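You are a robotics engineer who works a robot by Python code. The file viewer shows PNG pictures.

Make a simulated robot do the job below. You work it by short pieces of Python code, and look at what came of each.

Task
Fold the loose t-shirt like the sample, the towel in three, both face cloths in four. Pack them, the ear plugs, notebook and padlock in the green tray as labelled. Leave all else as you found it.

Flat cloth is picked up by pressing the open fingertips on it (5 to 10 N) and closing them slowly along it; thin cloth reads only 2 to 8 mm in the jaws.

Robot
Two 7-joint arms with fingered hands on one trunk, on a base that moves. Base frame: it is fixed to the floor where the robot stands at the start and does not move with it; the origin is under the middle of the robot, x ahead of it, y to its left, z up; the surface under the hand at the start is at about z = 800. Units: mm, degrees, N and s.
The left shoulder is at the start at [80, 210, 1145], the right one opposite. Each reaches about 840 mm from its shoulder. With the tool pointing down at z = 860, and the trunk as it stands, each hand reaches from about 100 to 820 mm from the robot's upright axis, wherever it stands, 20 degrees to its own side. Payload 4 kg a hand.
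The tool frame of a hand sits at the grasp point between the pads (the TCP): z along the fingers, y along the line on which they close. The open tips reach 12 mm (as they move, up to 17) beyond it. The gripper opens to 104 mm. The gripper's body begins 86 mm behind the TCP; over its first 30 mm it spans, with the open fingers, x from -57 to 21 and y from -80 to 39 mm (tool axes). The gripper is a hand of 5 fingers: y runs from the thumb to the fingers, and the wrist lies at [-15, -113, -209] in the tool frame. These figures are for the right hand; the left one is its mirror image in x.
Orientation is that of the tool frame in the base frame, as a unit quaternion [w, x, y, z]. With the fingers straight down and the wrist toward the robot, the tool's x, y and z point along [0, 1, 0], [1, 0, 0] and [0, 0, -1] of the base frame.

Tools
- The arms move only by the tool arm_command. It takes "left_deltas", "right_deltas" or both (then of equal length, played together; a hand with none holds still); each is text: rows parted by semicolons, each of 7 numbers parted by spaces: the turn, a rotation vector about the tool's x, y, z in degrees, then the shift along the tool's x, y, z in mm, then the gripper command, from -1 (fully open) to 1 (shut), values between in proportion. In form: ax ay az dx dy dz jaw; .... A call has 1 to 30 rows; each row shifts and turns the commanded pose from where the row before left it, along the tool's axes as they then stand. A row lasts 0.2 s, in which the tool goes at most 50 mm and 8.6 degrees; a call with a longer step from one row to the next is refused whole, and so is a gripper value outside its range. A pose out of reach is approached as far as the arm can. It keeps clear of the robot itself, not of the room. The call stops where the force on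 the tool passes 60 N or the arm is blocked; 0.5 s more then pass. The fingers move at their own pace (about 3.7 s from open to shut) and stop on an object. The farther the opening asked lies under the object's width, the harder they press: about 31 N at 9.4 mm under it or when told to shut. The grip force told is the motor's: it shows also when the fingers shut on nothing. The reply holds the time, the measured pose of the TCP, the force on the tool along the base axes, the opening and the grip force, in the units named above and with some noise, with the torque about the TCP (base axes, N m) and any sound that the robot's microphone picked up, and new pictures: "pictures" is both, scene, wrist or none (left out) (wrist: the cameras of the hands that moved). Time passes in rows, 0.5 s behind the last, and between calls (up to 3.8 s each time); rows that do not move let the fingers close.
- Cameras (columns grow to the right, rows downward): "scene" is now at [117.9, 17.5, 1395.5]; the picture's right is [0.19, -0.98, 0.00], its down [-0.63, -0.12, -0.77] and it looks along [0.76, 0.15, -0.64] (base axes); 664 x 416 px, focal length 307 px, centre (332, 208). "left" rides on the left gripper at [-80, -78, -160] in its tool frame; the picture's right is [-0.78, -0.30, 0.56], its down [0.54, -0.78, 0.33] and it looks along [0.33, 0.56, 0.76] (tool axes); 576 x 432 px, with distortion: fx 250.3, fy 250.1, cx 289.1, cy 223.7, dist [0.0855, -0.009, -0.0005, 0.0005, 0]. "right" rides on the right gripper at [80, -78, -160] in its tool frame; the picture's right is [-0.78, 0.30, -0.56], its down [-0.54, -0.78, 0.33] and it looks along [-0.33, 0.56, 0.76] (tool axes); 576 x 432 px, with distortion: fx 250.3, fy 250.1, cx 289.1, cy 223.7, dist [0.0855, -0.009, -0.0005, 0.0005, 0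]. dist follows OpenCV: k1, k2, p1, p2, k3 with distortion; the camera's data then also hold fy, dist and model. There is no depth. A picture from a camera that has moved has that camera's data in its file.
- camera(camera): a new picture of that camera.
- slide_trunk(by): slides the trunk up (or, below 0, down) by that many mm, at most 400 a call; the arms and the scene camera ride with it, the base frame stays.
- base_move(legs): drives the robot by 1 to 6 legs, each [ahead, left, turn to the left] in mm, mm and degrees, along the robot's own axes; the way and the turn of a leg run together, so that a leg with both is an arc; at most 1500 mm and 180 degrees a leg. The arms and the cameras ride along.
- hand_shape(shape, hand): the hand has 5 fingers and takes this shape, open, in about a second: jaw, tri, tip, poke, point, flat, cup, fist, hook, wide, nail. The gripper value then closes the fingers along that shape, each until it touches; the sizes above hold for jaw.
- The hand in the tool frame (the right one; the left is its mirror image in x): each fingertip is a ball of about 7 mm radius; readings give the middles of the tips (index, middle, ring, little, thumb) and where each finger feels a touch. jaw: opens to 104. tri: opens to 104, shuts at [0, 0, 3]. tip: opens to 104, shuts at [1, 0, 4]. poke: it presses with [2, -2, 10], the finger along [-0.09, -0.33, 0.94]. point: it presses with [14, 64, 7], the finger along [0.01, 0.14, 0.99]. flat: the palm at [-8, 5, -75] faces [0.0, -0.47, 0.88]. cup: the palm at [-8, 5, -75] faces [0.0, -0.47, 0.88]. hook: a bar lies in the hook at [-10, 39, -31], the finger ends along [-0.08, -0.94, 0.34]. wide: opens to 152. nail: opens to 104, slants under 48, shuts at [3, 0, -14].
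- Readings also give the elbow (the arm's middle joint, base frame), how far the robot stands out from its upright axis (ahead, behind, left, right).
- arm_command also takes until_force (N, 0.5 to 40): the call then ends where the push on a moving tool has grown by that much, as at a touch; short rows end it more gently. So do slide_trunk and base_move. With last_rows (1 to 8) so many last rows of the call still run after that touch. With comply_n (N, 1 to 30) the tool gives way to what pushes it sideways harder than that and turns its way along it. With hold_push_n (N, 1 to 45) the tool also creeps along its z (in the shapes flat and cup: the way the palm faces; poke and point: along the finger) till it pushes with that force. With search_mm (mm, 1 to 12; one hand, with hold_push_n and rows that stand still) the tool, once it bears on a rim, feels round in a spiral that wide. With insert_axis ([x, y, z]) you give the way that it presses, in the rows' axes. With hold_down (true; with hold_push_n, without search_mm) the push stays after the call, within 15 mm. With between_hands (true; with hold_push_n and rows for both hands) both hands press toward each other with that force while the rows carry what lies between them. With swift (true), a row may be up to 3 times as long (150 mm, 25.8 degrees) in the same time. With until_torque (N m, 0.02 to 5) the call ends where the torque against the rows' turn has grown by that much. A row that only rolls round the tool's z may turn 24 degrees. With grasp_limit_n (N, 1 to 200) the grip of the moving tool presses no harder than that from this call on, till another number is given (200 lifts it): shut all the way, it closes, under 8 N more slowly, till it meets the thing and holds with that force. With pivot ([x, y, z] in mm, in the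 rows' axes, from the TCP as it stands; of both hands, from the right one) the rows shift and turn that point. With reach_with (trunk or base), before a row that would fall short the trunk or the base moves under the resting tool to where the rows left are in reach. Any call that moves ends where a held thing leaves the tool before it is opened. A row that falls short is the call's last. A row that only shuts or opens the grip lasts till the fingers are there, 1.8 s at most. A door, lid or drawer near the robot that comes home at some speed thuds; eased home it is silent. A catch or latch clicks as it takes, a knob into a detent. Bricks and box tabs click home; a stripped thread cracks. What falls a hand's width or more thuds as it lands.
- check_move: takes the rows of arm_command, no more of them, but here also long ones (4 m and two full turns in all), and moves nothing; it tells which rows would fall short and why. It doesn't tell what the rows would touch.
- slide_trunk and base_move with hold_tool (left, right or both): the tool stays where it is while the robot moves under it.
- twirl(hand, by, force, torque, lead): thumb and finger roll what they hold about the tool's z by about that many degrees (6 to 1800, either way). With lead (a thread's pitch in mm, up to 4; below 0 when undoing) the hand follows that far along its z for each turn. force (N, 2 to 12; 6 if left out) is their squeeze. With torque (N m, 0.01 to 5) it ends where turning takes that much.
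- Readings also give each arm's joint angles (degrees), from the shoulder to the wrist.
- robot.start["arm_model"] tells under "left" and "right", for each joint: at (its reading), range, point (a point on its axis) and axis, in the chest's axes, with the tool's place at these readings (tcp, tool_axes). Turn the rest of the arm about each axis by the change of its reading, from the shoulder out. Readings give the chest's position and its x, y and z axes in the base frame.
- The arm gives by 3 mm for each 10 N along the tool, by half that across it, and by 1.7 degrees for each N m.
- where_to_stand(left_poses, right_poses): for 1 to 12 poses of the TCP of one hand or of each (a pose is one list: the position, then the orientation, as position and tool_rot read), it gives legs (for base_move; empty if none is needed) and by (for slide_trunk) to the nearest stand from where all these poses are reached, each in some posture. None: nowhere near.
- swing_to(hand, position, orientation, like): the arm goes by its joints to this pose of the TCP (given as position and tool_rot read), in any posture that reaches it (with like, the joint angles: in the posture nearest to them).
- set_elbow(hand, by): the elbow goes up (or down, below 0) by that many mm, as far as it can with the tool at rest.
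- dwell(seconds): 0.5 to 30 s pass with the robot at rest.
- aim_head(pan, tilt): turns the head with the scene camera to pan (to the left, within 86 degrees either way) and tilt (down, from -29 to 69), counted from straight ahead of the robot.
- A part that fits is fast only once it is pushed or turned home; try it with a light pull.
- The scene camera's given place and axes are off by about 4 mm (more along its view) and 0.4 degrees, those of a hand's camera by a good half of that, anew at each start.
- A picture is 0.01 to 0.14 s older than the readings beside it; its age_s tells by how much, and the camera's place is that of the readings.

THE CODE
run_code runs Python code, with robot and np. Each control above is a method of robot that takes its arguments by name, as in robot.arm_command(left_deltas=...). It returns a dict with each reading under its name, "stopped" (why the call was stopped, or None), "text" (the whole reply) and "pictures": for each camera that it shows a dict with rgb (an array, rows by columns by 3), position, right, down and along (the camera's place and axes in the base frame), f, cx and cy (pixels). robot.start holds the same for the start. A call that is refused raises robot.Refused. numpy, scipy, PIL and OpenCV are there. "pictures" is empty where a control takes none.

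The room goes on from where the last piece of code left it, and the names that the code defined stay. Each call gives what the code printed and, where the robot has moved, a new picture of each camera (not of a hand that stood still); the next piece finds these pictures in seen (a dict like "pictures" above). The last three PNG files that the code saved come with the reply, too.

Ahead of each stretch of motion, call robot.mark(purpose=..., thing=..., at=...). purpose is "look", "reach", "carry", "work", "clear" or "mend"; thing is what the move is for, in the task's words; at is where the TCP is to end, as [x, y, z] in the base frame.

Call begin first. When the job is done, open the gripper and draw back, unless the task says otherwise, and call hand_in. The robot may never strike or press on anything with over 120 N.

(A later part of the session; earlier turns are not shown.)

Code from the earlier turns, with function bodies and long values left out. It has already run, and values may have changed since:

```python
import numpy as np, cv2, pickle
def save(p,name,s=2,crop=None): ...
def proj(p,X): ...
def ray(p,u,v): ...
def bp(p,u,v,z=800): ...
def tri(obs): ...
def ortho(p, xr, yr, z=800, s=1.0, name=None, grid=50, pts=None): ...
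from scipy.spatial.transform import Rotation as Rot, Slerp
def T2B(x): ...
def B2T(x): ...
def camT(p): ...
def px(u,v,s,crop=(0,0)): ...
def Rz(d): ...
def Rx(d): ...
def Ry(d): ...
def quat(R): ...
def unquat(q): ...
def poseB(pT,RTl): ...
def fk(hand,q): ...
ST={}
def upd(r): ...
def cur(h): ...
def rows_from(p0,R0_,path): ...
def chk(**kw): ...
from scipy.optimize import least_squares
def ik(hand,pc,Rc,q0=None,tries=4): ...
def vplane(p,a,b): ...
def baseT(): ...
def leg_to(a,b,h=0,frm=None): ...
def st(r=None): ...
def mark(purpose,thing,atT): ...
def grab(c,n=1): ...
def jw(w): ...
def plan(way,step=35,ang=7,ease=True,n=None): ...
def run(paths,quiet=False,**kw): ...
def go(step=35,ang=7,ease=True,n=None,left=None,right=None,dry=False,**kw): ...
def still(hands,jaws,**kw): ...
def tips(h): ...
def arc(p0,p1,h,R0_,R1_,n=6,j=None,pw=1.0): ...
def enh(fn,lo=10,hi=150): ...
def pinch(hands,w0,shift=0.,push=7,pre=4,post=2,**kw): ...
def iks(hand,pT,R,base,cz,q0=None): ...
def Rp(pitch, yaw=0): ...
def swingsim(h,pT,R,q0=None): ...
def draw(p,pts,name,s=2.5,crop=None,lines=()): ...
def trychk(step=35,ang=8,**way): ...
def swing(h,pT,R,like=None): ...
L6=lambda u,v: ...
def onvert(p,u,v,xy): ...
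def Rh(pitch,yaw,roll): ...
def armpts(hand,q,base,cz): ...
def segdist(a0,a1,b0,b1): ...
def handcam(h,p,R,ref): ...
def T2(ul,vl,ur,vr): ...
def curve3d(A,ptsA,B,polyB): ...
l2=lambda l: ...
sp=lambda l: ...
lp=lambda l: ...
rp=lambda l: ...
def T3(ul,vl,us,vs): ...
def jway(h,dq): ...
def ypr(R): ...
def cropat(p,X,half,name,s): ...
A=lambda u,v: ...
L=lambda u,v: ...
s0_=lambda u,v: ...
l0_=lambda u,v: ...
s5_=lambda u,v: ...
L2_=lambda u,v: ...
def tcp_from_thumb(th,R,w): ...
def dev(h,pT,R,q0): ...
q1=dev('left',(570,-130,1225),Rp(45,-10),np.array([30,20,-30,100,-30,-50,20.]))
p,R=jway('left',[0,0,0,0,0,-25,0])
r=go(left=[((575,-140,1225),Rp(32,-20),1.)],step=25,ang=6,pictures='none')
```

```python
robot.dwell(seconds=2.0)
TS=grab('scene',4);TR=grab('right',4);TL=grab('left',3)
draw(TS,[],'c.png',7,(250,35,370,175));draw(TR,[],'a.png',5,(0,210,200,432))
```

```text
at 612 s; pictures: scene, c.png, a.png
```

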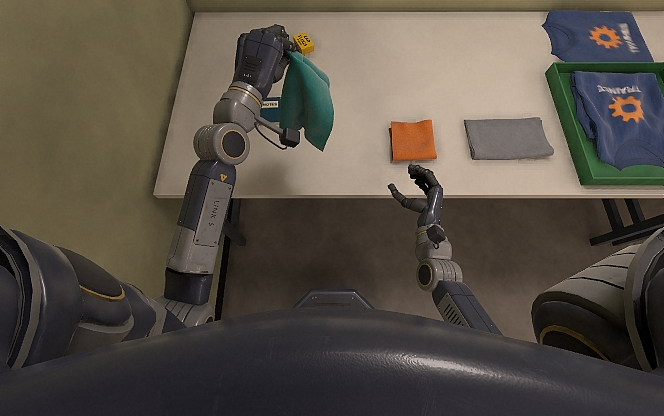

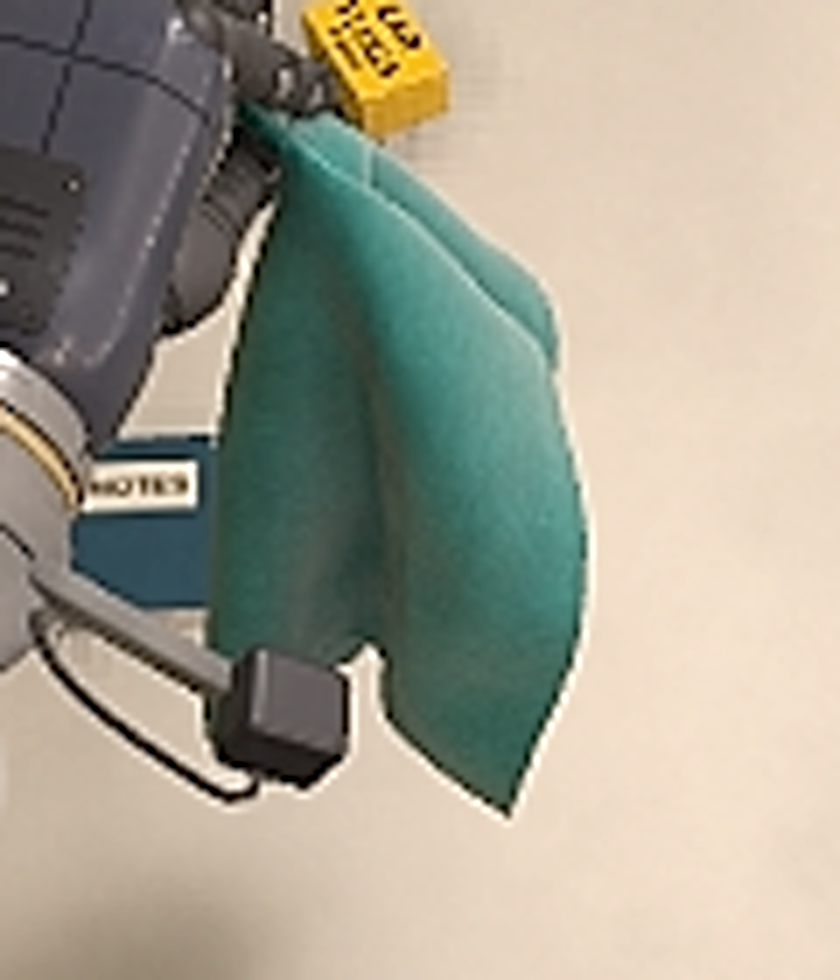

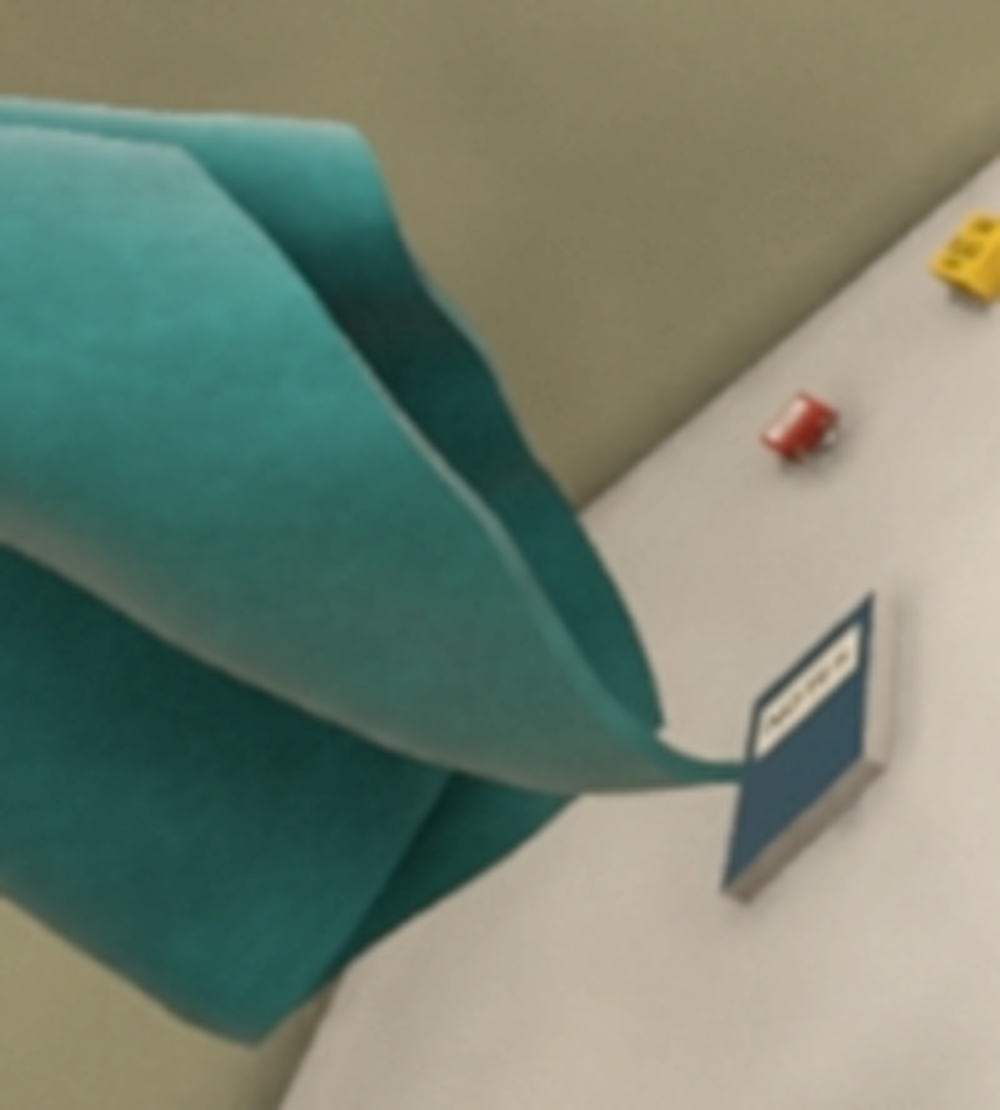

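```python
S_=lambda u,v:px(u,v,7,(250,35));R_=lambda u,v:px(u,v,5,(0,210))
print('tip',tri([(TS,*S_(510,818)),(TR,*R_(755,772))]))
print('E1');e1=curve3d(TS,[S_(*q) for q in [(522,770),(545,715),(580,640),(590,540),(575,440),(550,370)]],TR,[R_(*q) for q in [(755,765),(700,762),(660,735),(600,695),(490,520),(380,385),(180,150)]])
print('E2');e2=curve3d(TS,[S_(*q) for q in [(475,798),(440,775),(410,748),(388,720)]],TR,[R_(*q) for q in [(755,778),(670,787),(580,795),(500,785),(440,770),(350,730)]])
```

```text
tip (array([ 503.4, -199.6,  972.5]), array([0.2, 0.2]))
E1
(array([ 497.6, -205.3, 1013.7]), array([0.1, 0.1]))
(array([ 503.9, -213.5, 1037.3]), array([0., 0.]))
(array([ 509.5, -225.3, 1071.2]), array([0., 0.]))
(array([ 524.5, -228.5, 1102.1]), array([0., 0.]))
(array([ 545.5, -223.8, 1122.8]), array([0.1, 0.1]))
(array([ 564. , -216.1, 1132.3]), array([0.1, 0.1]))
E2
(array([ 496. , -188.1,  998.2]), array([0., 0.]))
(array([ 516.2, -174.4,  981.6]), array([0., 0.]))
(array([ 518. , -164.4,  996.4]), array([0., 0.]))
(array([ 522.2, -157.4, 1007.7]), array([0., 0.]))
at 612 s; pictures: none, as the robot has not moved
```

```python
Rg=Rh(3,54,86);G=np.array([510,-184,1001.])
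pre=G-65*Rg[:,2]
print(pre,iks('right',G,Rg,baseT(),1440,np.array(ST['right_joint angles'],float)))
mark('reach','teal face cloth',G)
r=go(right=[(pre,Rg,jw(50))],step=30,ang=6,pictures='none')
TS=grab('scene',3);TR2=grab('right',4)
draw(TS,[(503.4,-199.6,972.5)],'c.png',6,(250,60,420,220));draw(TR2,[(503.4,-199.6,972.5),G,(497.6,-205.3,1013.7),(503.9,-213.5,1037.3),(516.2,-174.4,981.6),(518,-164,996)],'a.png',3.5,(60,120,380,400))
```

```text
[ 471.84631865 -236.51403721 1004.40183716] r q[-17, 6, -20, 51, 33, 38, 60] e0 elb[85, -440, 1140]
left [ 574.4 -139.9 1225.3] rv [-10.  -57.5 -18.1] F [ 4.3 -0.5 -2.7] w 0.0 gf 20.1 elb [  78.   21. 1141.] q [54, 7, -65, 102, -139, 12, 147]
right [ 471.5 -235.9 1003.8] rv [ 82.8 -29.6 -25.6] F [ 2.3  2.2 -2.8] w 50.3 gf 0.1 elb [  28. -466. 1144.] q [-38, -7, 8, 63, 21, 35, 69]
base [-4.600e+00 -2.255e+02 -2.000e-01] chest z 1439.6 t 614.1
at 614 s; pictures: scene, right, c.png, a.png
```

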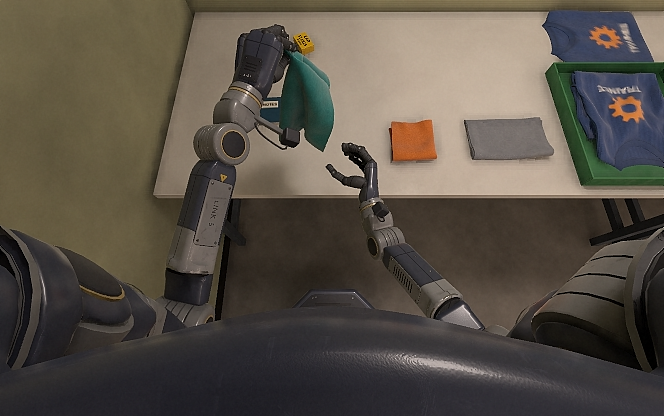

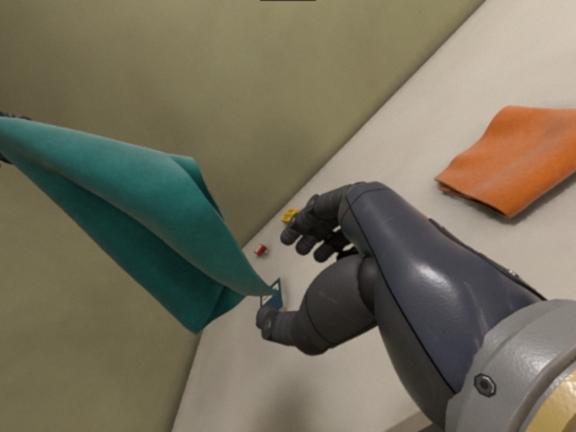

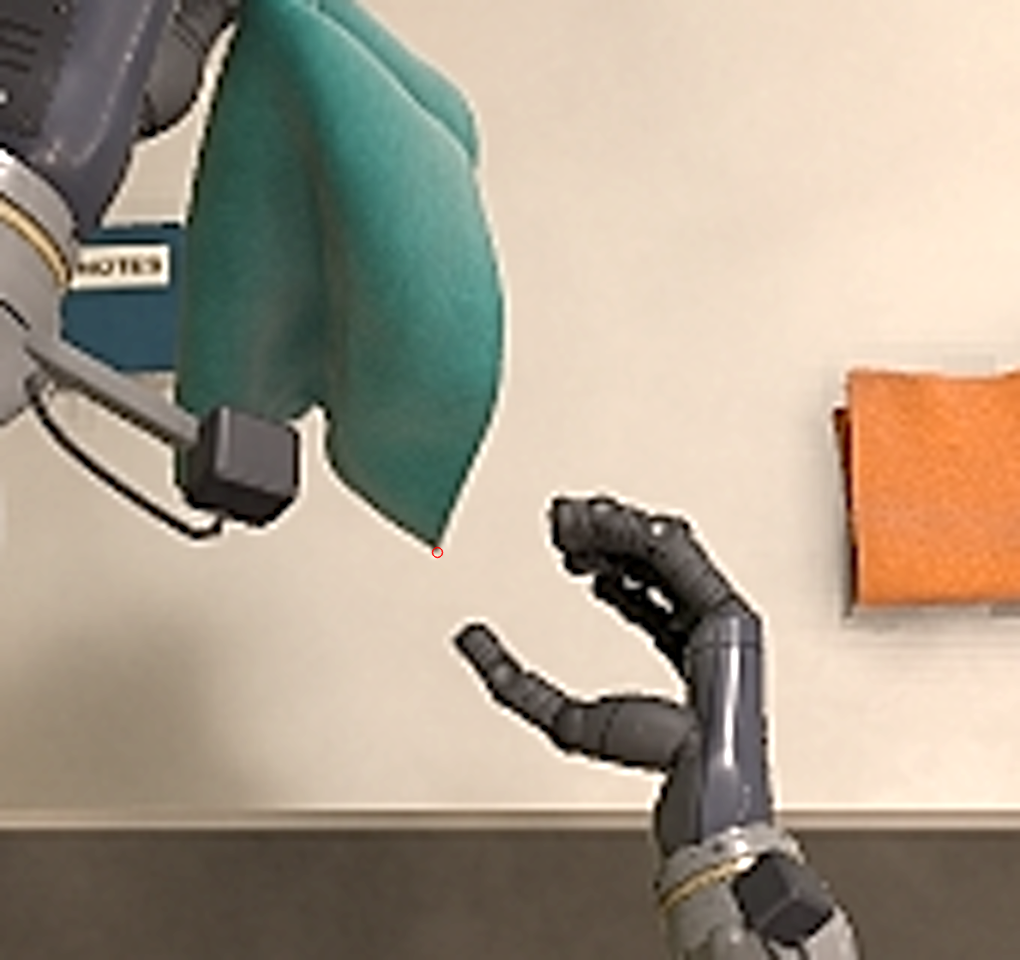

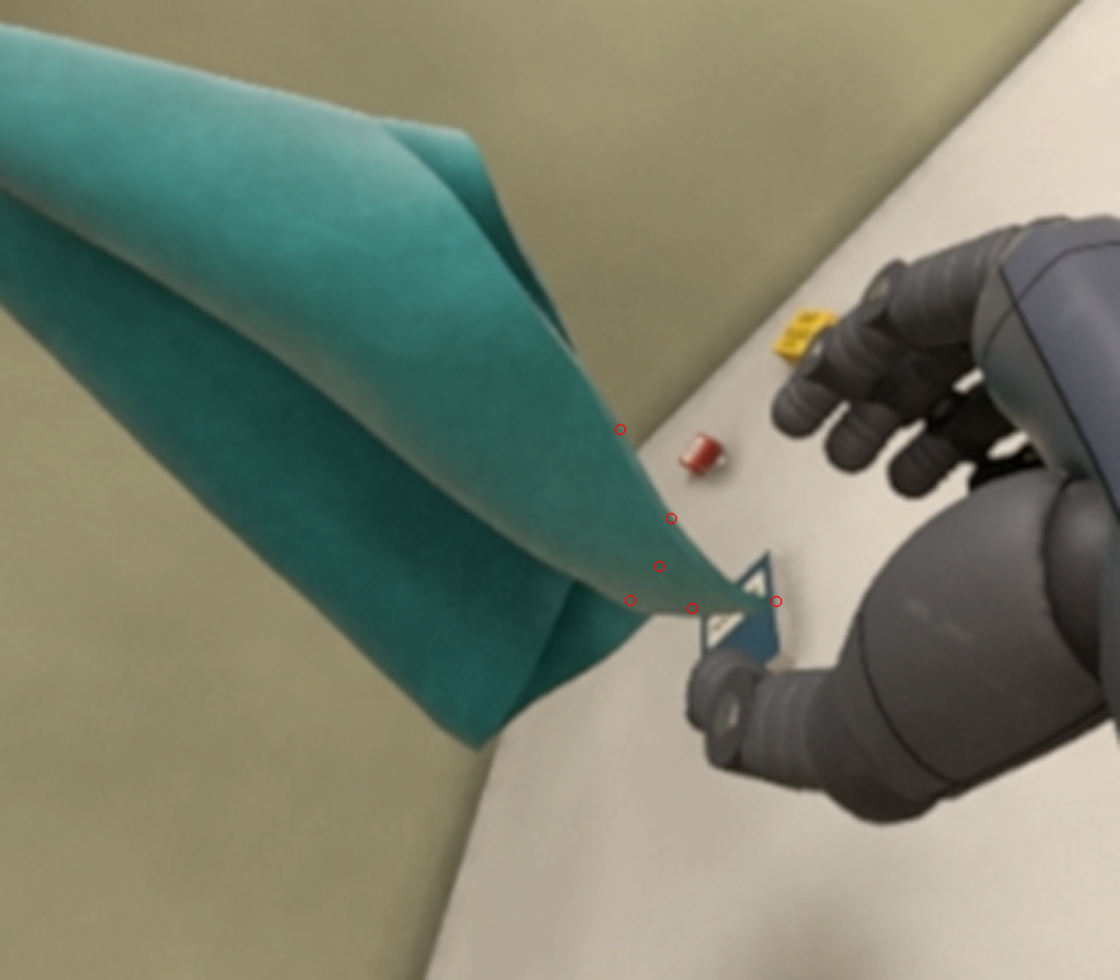

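```python
R2_=lambda u,v:px(u,v,3.5,(60,120))
print('tip',tri([(TS,*S_(510,818)),(TR,*R_(755,772)),(TR2,*R2_(768,605))]))
print('E1');e1=curve3d(TS,[S_(*q) for q in [(516,795),(522,770),(533,742),(545,715),(580,640)]],TR2,[R2_(*q) for q in [(768,603),(735,585),(700,553),(665,510),(620,432),(575,360),(520,290),(450,190)]])
print('E2');e2=curve3d(TS,[S_(*q) for q in [(475,798),(440,775),(410,748),(388,720)]],TR2,[R2_(*q) for q in [(768,607),(720,613),(660,613),(620,603),(575,580),(500,535)]])
```

```text
tip (array([ 502.9, -199. ,  973.2]), array([0.7, 1. , 1.5]))
E1
(array([ 496. , -202.5, 1000.2]), array([0., 0.]))
(array([ 498.1, -204.9, 1012.9]), array([0.1, 0.1]))
(array([ 501.1, -208.9, 1025.4]), array([0.1, 0.1]))
(array([ 503.7, -213.3, 1037.8]), array([0., 0.]))
(array([ 507.4, -225.1, 1074.2]), array([0., 0.]))
E2
(array([ 514.8, -186.4,  968.5]), array([0., 0.]))
(array([ 524.6, -173.3,  968.7]), array([0., 0.]))
(array([ 543.4, -160.9,  958.2]), array([0., 0.]))
(array([ 570. , -150.1,  937.3]), array([0., 0.]))
at 614 s; pictures: none, as the robot has not moved
```

```python
Rg=Rh(-2,55,86);G=np.array([509.6,-183.4,999.5])-2*Rg[:,2]
r=go(right=[(G-25*Rg[:,2],Rg,jw(48)),(G,Rg,jw(42))],step=15,ang=5,pictures='none',quiet=True)
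r=go(right=[(G+1.5*Rg[:,1],Rg,1.)],n=8,ease=False,pictures='none',quiet=True)
r=still(['right'],[1,1,1],pictures='none')
TS=grab('scene',3);TR2=grab('right',4)
draw(TS,[],'c.png',6,(250,60,420,220));draw(TR2,[],'a.png',4,(150,120,420,360))
```

```text
left [ 574.7 -139.4 1225.2] rv [-10.  -57.5 -18.1] F [ 4.3 -0.5 -2.7] w 0.0 gf 19.9 elb [  78.   21. 1141.] q [54, 7, -65, 103, -139, 12, 147]
right [ 508.4 -186.3  998.8] rv [ 87.6 -31.  -23.9] F [ 3.2  3.6 -2.9] w 2.9 gf 20.7 elb [  84. -422. 1139.] q [-39, 6, 8, 45, 18, 44, 73]
base [-4.600e+00 -2.255e+02 -2.000e-01] chest z 1439.6 t 621.7
at 622 s; pictures: scene, right, c.png, a.png
```

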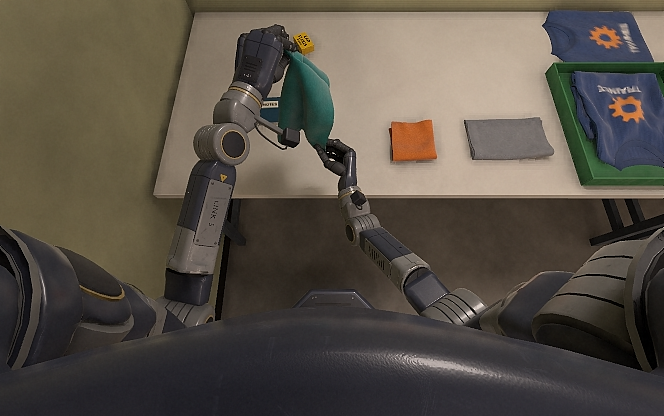

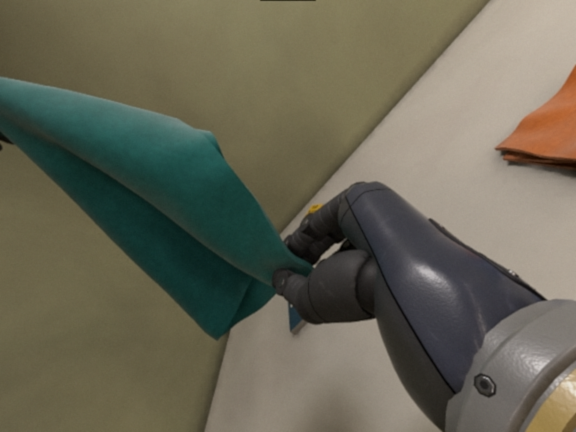

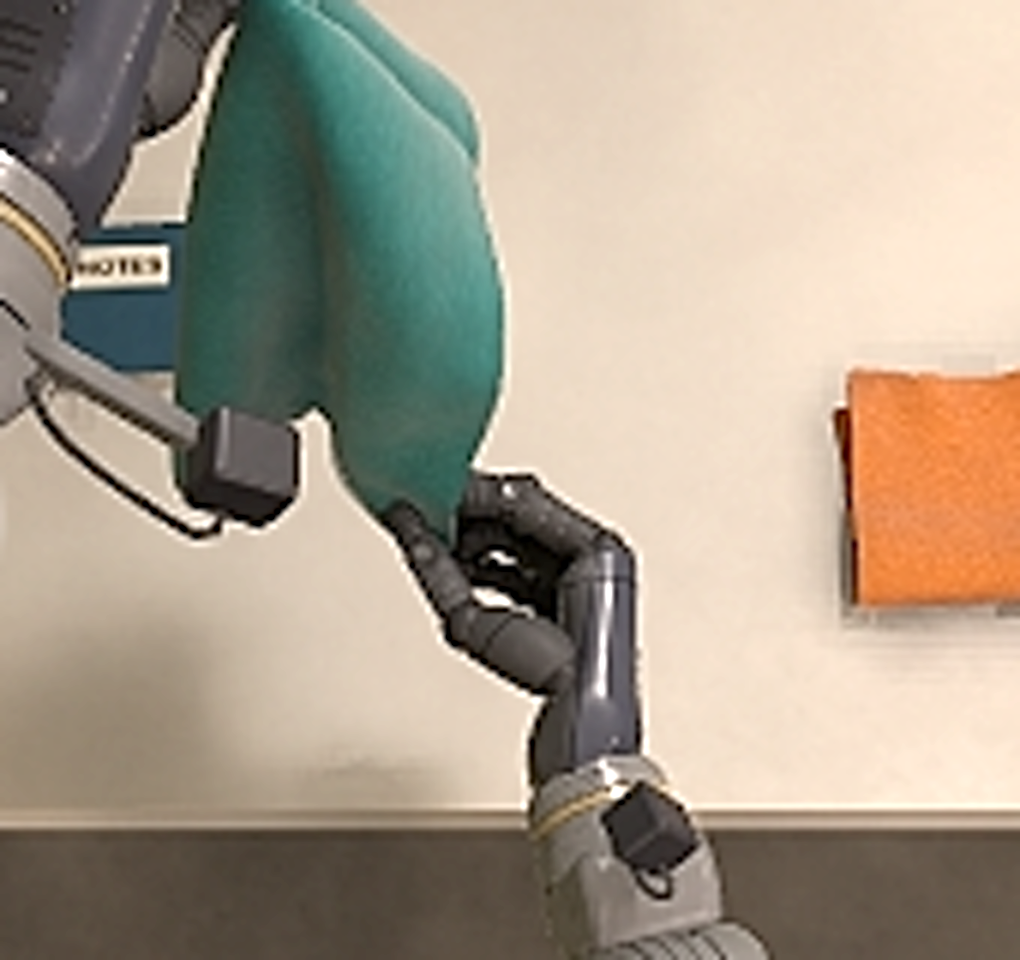

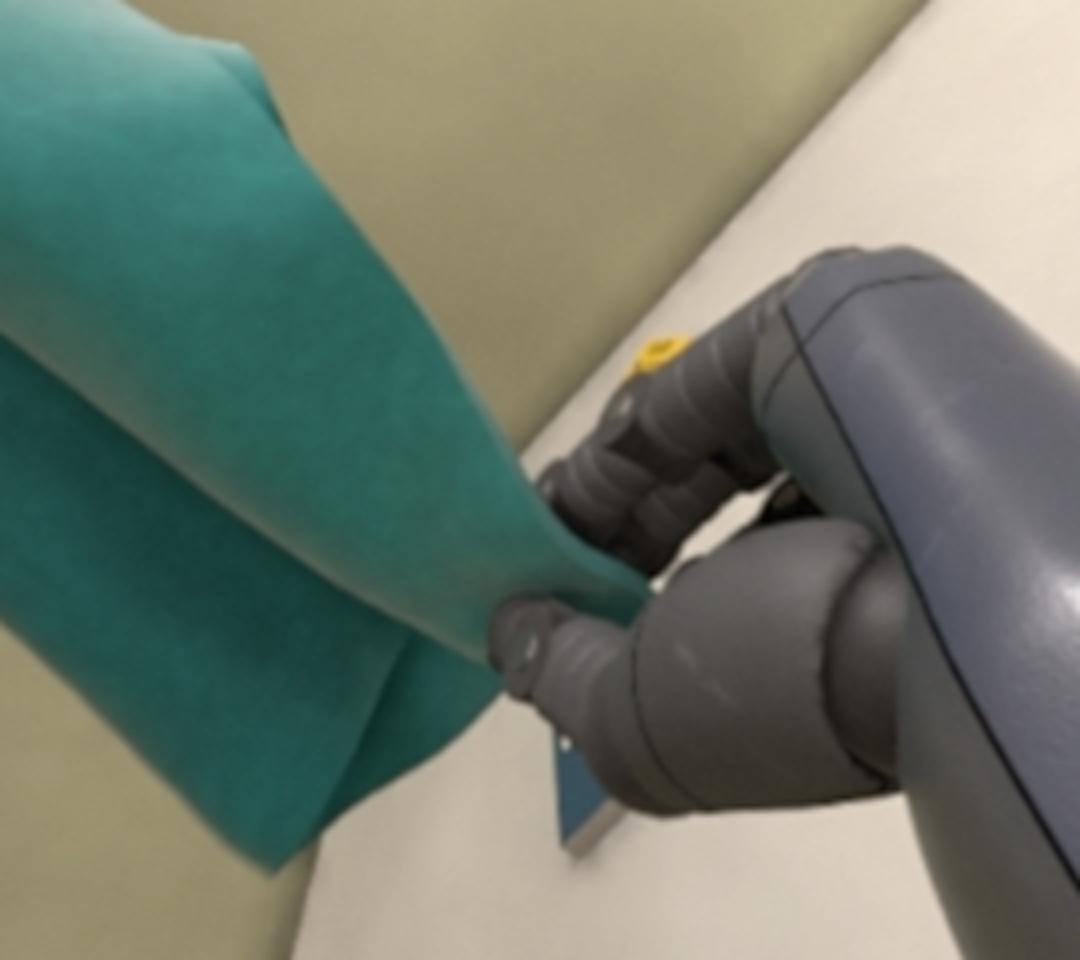

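```python
def jpath(h,pT,R,q0,n=8):
    base=baseT();cz=ST['chest position'][2];Rb=Rz(-base[2])
    q1,e=ik(h,Rb@(np.array(pT,float)-[base[0],base[1],cz]),Rb@R,np.array(q0,float));qa=np.array(ST[h+'_joint angles'],float)
    p0,R0m,_=armpts(h,qa,base,cz);pc,Rc=cur(h);out=[]
    for s in np.linspace(0,1,n+1)[1:]:
        p,Rm,pts=armpts(h,qa+(q1-qa)*s,base,cz)
        out.append((p+(pc-p0)*(1-s),Rm,pts))
    print(h,'q1',q1.round(),round(e,1))
    return out
jp=jpath('right',(545,-335,1215),Rp(55,0),[-10,10,10,110,0,-50,0])
pl=cur('left')[0]
for k,(p,R,pts) in enumerate(jp):
    s=(k+1)/8;l=pl+(np.array([565,-95,1130])-pl)*s
    print(p.round(),'z',R[:,2].round(2),'x',R[:,0].round(2),'elb',pts[3].round(),'dist',np.linalg.norm(p-l).round())
```

```text
right q1 [-28.  10.  11. 113. -22. -53.  17.] 0.0
[ 527. -164. 1024.] z [ 0.52  0.85 -0.09] x [-0.11  0.17  0.98] elb [  84. -424. 1140.] dist 197.0
[ 542. -153. 1050.] z [ 0.49  0.84 -0.24] x [-0.15  0.35  0.93] elb [  86. -423. 1140.] dist 157.0
[ 554. -154. 1076.] z [ 0.48  0.78 -0.39] x [-0.19  0.52  0.83] elb [  89. -422. 1140.] dist 119.0
[ 564. -169. 1102.] z [ 0.5   0.69 -0.52] x [-0.21  0.69  0.7 ] elb [  91. -420. 1140.] dist 92.0
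[ 570. -196. 1129.] z [ 0.53  0.55 -0.64] x [-0.21  0.82  0.53] elb [  93. -419. 1140.] dist 92.0
[ 571. -234. 1157.] z [ 0.57  0.38 -0.73] x [-0.17  0.92  0.35] elb [  96. -419. 1141.] dist 128.0
[ 563. -282. 1186.] z [ 0.59  0.19 -0.79] x [-0.1   0.98  0.17] elb [  98. -418. 1141.] dist 186.0
[ 545. -335. 1215.] z [ 0.57 -0.   -0.82] x [0. 1. 0.] elb [ 101. -417. 1141.] dist 255.0
at 622 s; pictures: none, as the robot has not moved
```

```python
def midq(h,pT,q567,q0):
    base=baseT();cz=ST['chest position'][2];q0=np.array(q0,float)
    def res(x):
        q=np.r_[x,q567];return np.r_[armpts(h,q,base,cz)[0]-np.array(pT),(x-q0[:4])*0.05]
    return np.r_[least_squares(res,q0[:4]).x,q567]
def jpoly(h,qs,n=4):
    base=baseT();cz=ST['chest position'][2];qa=np.array(ST[h+'_joint angles'],float);out=[]
    off=cur(h)[0]-armpts(h,qa,base,cz)[0]
    for qb in qs:
        for s in np.linspace(0,1,n+1)[1:]:
            p,Rm,pts=armpts(h,qa+(np.array(qb)-qa)*s,base,cz);out.append((p+off,Rm,pts))
        qa=np.array(qb,float)
    return out
qa=np.array(ST['right_joint angles'],float);qe=np.array([-28,10,11,113,-22,-53,17.])
qm=midq('right',(540,-290,1085),[0,0,45],(qa+qe)/2);print(qm.round())
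jp=jpoly('right',[qm,qe]);LW=[]
for k,(p,R,pts) in enumerate(jp):
    s=(k+1)/8;l=pl+(np.array([565,-100,1135])-pl)*s**1.3;LW.append(l)
    cam=p+R@[80,-78,-160];lc=l+cur('left')[1]@[-80,-78,-160]
    print(p.round(),'z',R[:,2].round(2),'x',R[:,0].round(2),'elb',pts[3].round(),'dist',np.linalg.norm(p-l).round(),'cams',np.linalg.norm(cam-lc).round(),cam.round(),lc.round())
```

```text
[-28.  -5.  14.  88.   0.   0.  45.]
[ 523. -196. 1018.] z [ 0.57  0.82 -0.09] x [-0.1   0.18  0.98] elb [  70. -434. 1139.] dist 216.0 cams 184.0 [ 361. -270. 1097.] [ 380. -152. 1238.]
[ 535. -216. 1039.] z [ 0.57  0.78 -0.24] x [-0.11  0.37  0.92] elb [  58. -441. 1139.] dist 195.0 cams 161.0 [ 371. -273. 1127.] [ 379. -148. 1229.]
[ 542. -246. 1060.] z [ 0.59  0.71 -0.39] x [-0.12  0.55  0.83] elb [  45. -448. 1140.] dist 185.0 cams 150.0 [ 375. -280. 1156.] [ 378. -144. 1218.]
[ 543. -286. 1082.] z [ 0.62  0.58 -0.52] x [-0.1   0.72  0.69] elb [  32. -453. 1142.] dist 196.0 cams 155.0 [ 375. -292. 1182.] [ 377. -139. 1207.]
[ 555. -280. 1112.] z [ 0.61  0.47 -0.64] x [-0.11  0.84  0.52] elb [  49. -444. 1140.] dist 175.0 cams 137.0 [ 388. -269. 1213.] [ 376. -133. 1195.]
[ 561. -288. 1144.] z [ 0.6   0.33 -0.73] x [-0.09  0.93  0.34] elb [  66. -435. 1139.] dist 177.0 cams 142.0 [ 395. -255. 1242.] [ 374. -128. 1182.]
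[ 559. -308. 1178.] z [ 0.6   0.16 -0.79] x [-0.05  0.99  0.16] elb [  83. -426. 1139.] dist 204.0 cams 166.0 [ 397. -250. 1270.] [ 373. -122. 1168.]
[ 549. -336. 1213.] z [ 0.58 -0.01 -0.82] x [ 0.01  1.   -0.01] elb [ 100. -418. 1141.] dist 250.0 cams 202.0 [ 393. -254. 1298.] [ 371. -115. 1153.]
at 622 s; pictures: none, as the robot has not moved
```

```python
RL=cur('left')[1]
rw=[(p+np.array([0,-15*np.sin(np.pi*(k+1)/8),0]),R,1.) for k,(p,R,pts) in enumerate(jp)]
rw[-1]=(np.array([545,-335,1215.]),Rp(55,0),1.)
lw=[(l,RL,1.) for l in LW]
mark('work','teal face cloth',(545,-335,1215))
r=go(left=lw,right=rw,step=25,ang=7,pictures='none')
TS=grab('scene',3);draw(TS,[],'c.png',4,(200,20,460,260))
```

```text
left [ 564.5 -100.3 1134.7] rv [-10.  -57.7 -18.1] F [ 4.6 -0.9 -1.2] w 0.0 gf 20.2 elb [ 108.  172. 1204.] q [74, 37, -114, 90, -106, -24, 142]
right [ 544.7 -334.1 1215.2] rv [ -0.  -35.4   0.2] F [ 0.6  2.2 -2.4] w 2.5 gf 20.4 elb [  86. -373. 1145.] q [-65, 14, 52, 114, -20, -50, 7]
base [-4.600e+00 -2.255e+02 -2.000e-01] chest z 1439.6 t 627.3
at 628 s; pictures: scene, right, left, c.png
```

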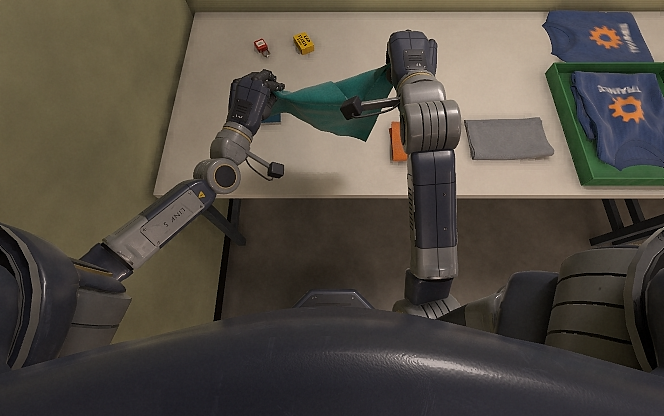

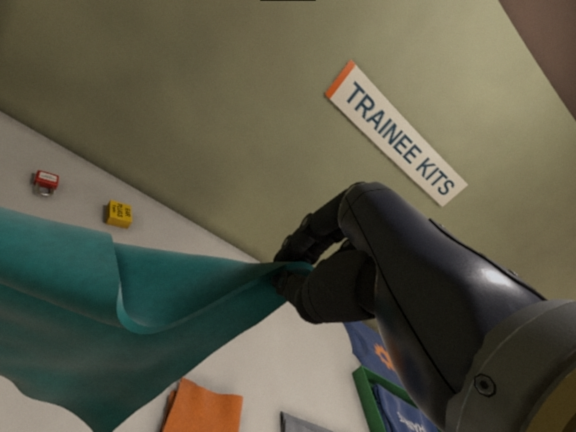

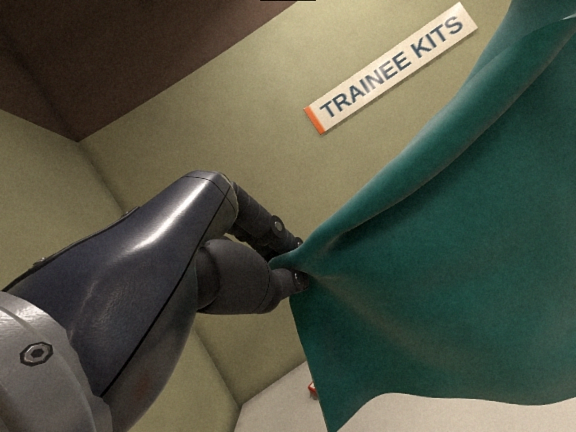

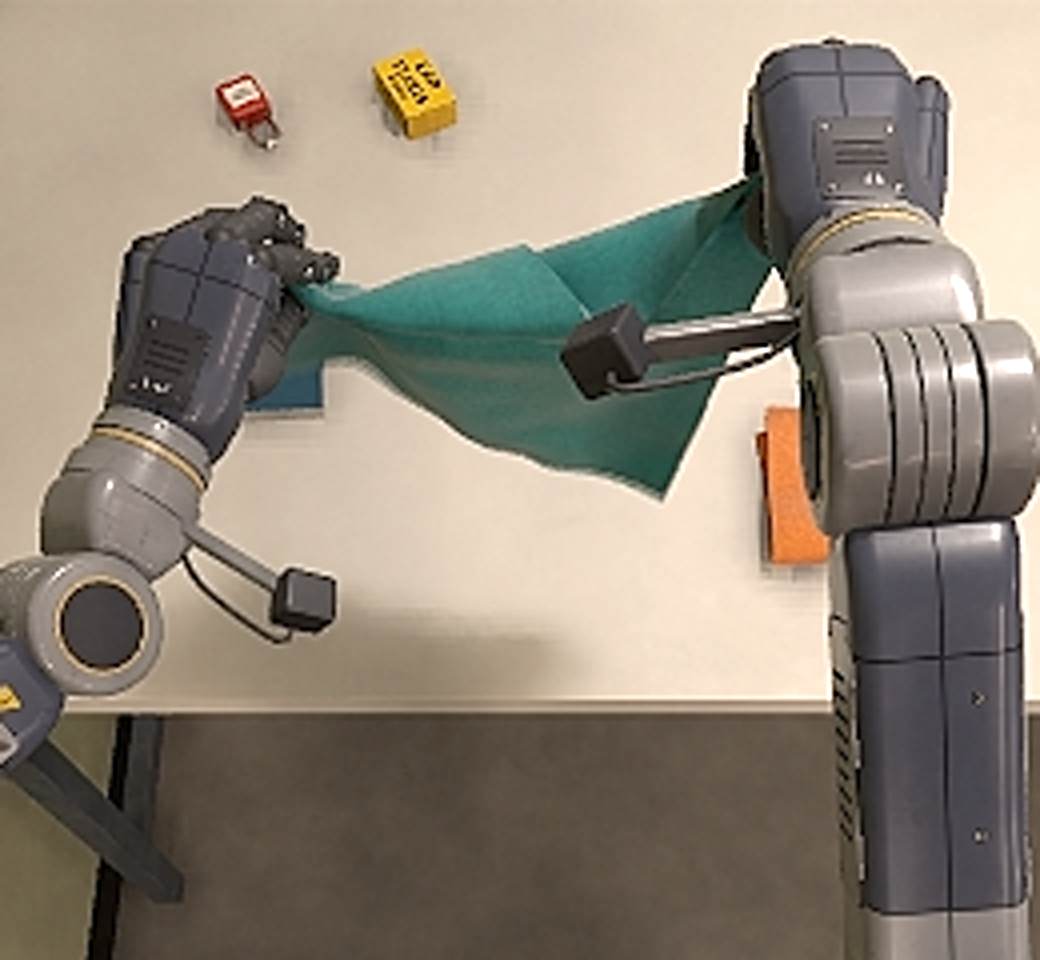

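```python
Rl=Rh(10,-45,-85)
way=[((545,-85,1125),RL,jw(50)),((490,-90,1080),Slerp([0,1],Rot.from_matrix([RL,Rl]))(.4).as_matrix(),jw(50)),((440,-170,1010),Rl,jw(50))]
trychk(left=way)
mark('clear','teal face cloth',(545,-85,1125))
r=still(['left'],[jw(10),jw(20),jw(30),jw(36)],pictures='none')
mark('reach','teal face cloth',(440,-170,1010))
r=go(left=way,step=30,ang=8,pictures='none')
robot.dwell(seconds=2.0)
TS=grab('scene',3);TL=grab('left',3);TR=grab('right',3)
draw(TS,[],'c.png',4,(200,20,460,260));draw(TL,[],'a.png',2)
```

```text
12 ['left hand would fall short: row 6, 7, 8, 9, 10, 11, 12 (row 6: joint 7 at its end (1 is at the shoulder); short by 4.0 mm and 2.0 degrees; another posture of the arm reaches the last pose; with reach_']
left [ 564.6 -100.5 1134.8] rv [-10.1 -57.5 -18.2] F [ 4.5 -0.9 -1.3] w 34.7 gf 0.0 elb [ 108.  172. 1205.] q [74, 37, -114, 90, -106, -24, 142]
right [ 544.9 -334.1 1215. ] rv [ -0.  -35.4   0.2] F [ 0.6  2.1 -2.5] w 2.5 gf 20.1 elb [  86. -373. 1145.] q [-65, 14, 52, 114, -20, -50, 7]
base [-4.600e+00 -2.255e+02 -2.000e-01] chest z 1439.6 t 631.0
rows 13 CHECK: left hand would fall short: row 7, 8, 9, 10, 11, 12, 13 (row 7: joint 7 at its end (1 is at the shoulder); short by 10.0 mm and 5.0 degrees; another posture of the arm reaches the last pose; with reach_with the robot looks for a place from which the rows are in reach)
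left fingertips at the last pose, as now bent (base frame): [[486.0, -15.0, 1018.0], [484.0, -12.0, 1001.0], [480.0, -7.0, 985.0], [467.0, 2.0, 973.0], [460.0, -58.0, 1008.0]]
at 634 s; pictures: scene, left, c.png, a.png
```

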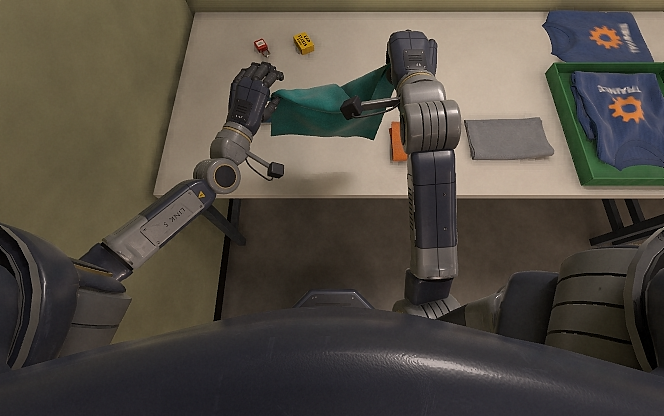

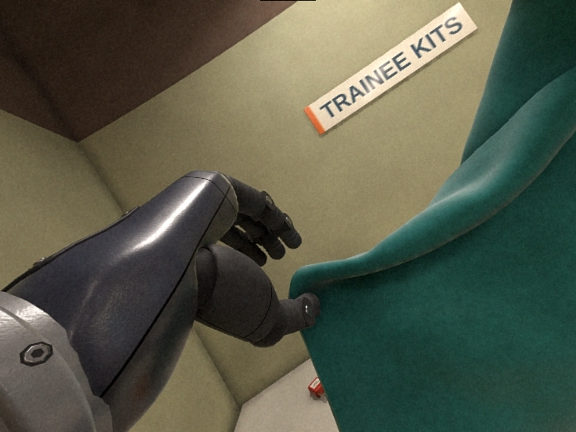

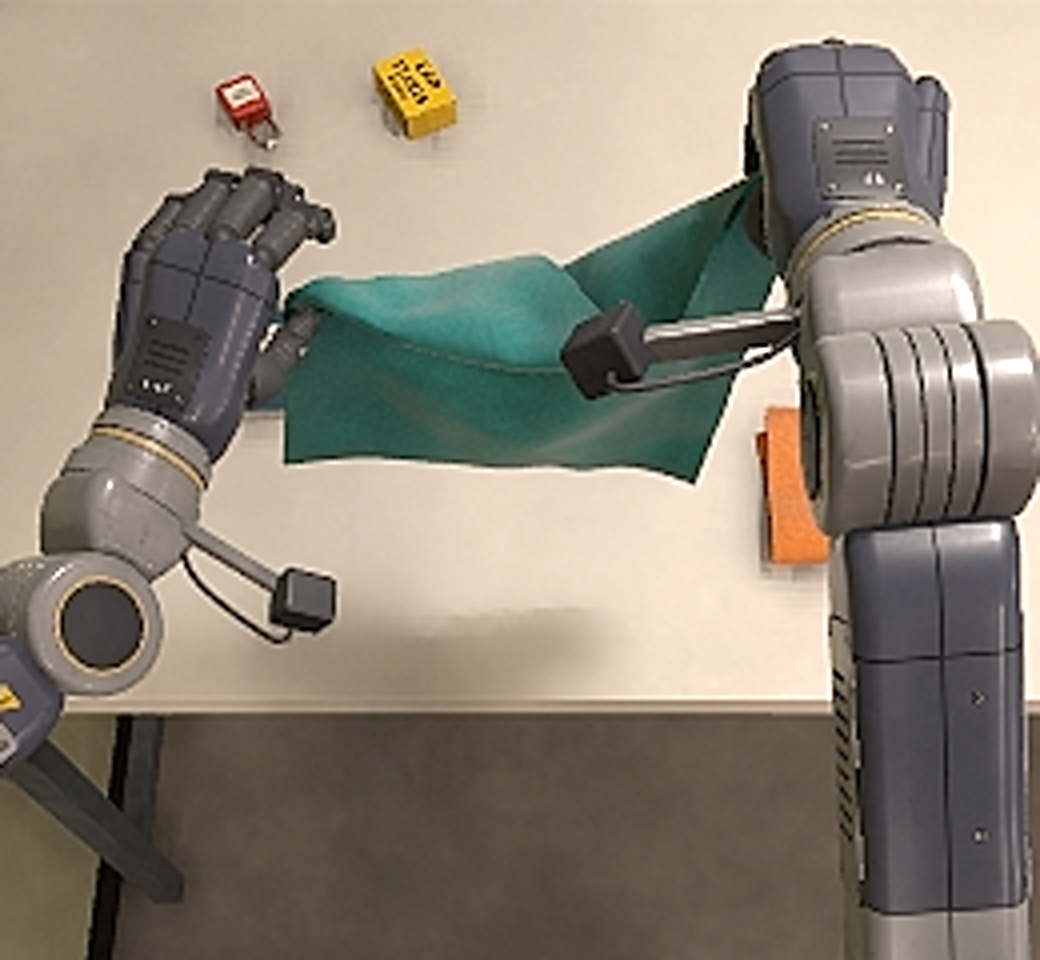

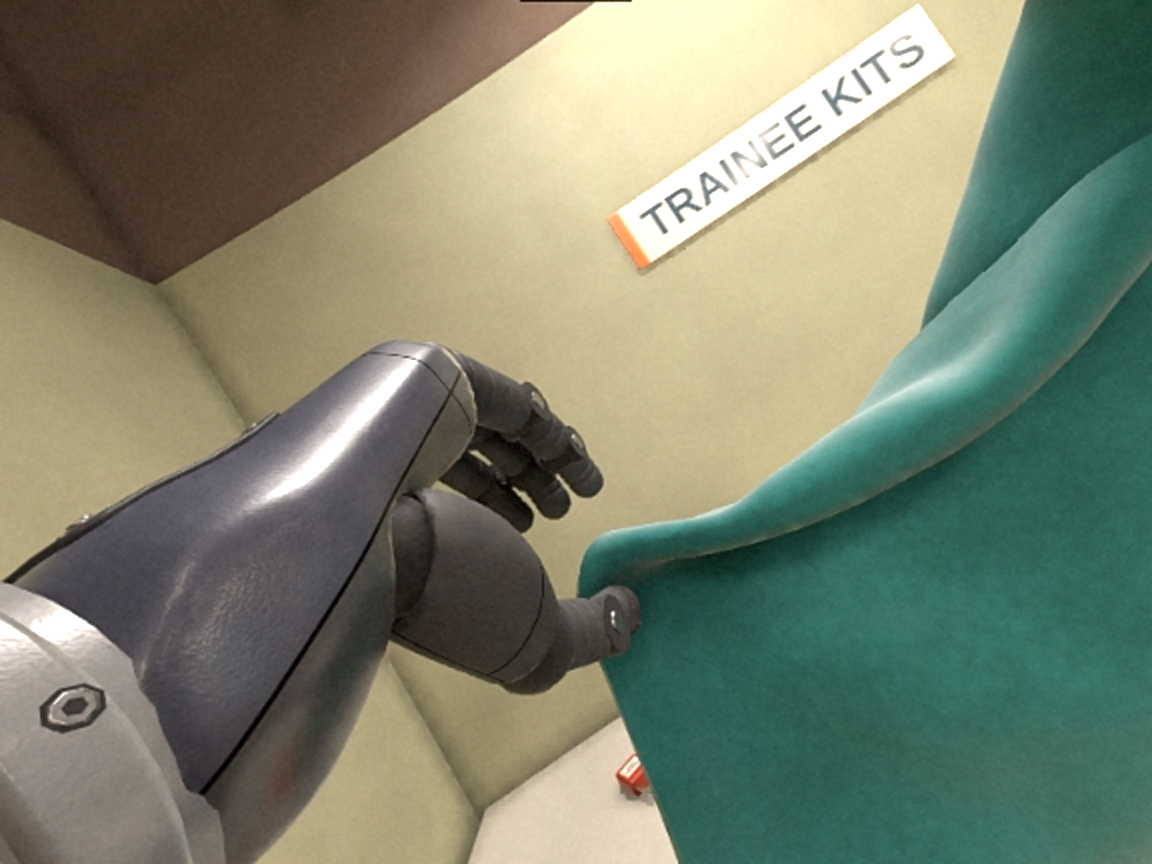

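```python
b=baseT();cz=1439.6
for q0 in ([38,-7,-8,63,-21,35,-69],[0,-20,0,88,-103,-53,46],[0,-20,0,88,100,-53,-140],[74,37,-114,90,-106,-24,142]):
    print(iks('left',(440,-170,1010),Rl,b,cz,np.array(q0,float)))
print(iks('left',(520,-80,1120),RL,b,cz,np.array([0,0,0,90,0,-20,0.])))
```

```text
l q[-17, -17, -8, 76, 35, 31, 48] e0 elb[-28, 18, 1159]
l q[-3, -18, -16, 76, 23, 29, 56] e0 elb[-37, -4, 1161]
l q[65, -35, -36, 76, 116, -42, -72] e0 elb[-16, -177, 1202]
l q[-22, -17, -6, 76, 38, 32, 46] e0 elb[-24, 25, 1159]
l q[9, -10, -1, 93, 112, -30, -112] e0 elb[4, -27, 1148]
at 634 s; pictures: none, as the robot has not moved
```

```python
mark('clear','teal face cloth',(505,-60,1105))
r=go(left=[((505,-60,1105),RL,jw(50))],step=25,ang=8,pictures='none')
robot.dwell(seconds=2.5)
TS=grab('scene',3);TL=grab('left',3);TR=grab('right',3)
draw(TS,[],'c.png',4,(200,20,460,260));draw(TL,[],'a.png',2)
q1=swingsim('left',(440,-170,1010),Rl,np.array([-3,-18,-16,76,23,29,56.]))
```

```text
left [ 504.7  -59.9 1105.4] rv [-10.1 -57.4 -18.1] F [ 5.6 -0.6 -1.4] w 49.4 gf 0.1 elb [  74.  213. 1240.] q [87, 46, -132, 93, -112, -36, 152]
right [ 544.9 -333.8 1215. ] rv [  0.  -35.5   0.4] F [ 0.3  2.3 -3.2] w 2.5 gf 19.9 elb [  86. -373. 1145.] q [-65, 14, 52, 114, -20, -50, 6]
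base [-4.600e+00 -2.255e+02 -2.000e-01] chest z 1439.3 t 635.0
[-19. -17.  -7.  76.  36.  31.  47.] 0.0
[ 502.  -64. 1108.] wrist [ 283.   30. 1121.] elbow [  73.  209. 1241.]
[ 554. -110. 1124.] wrist [ 334.  -20. 1145.] elbow [ 112.  173. 1209.]
[ 573. -174. 1131.] wrist [ 361.  -69. 1165.] elbow [ 134.  127. 1182.]
[ 564. -244. 1138.] wrist [ 370. -110. 1173.] elbow [ 136.   79. 1162.]
[ 538. -300. 1145.] wrist [ 362. -141. 1165.] elbow [ 120.   37. 1148.]
[ 509. -327. 1145.] wrist [ 340. -159. 1141.] elbow [  89.    7. 1140.]
[ 486. -316. 1124.] wrist [ 305. -162. 1104.] elbow [  50.   -7. 1140.]
[ 465. -264. 1076.] wrist [ 260. -144. 1061.] elbow [   9.   -2. 1146.]
[ 440. -170. 1010.] wrist [ 212. -100. 1022.] elbow [ -26.   21. 1159.]
at 638 s; pictures: scene, left, c.png, a.png
```

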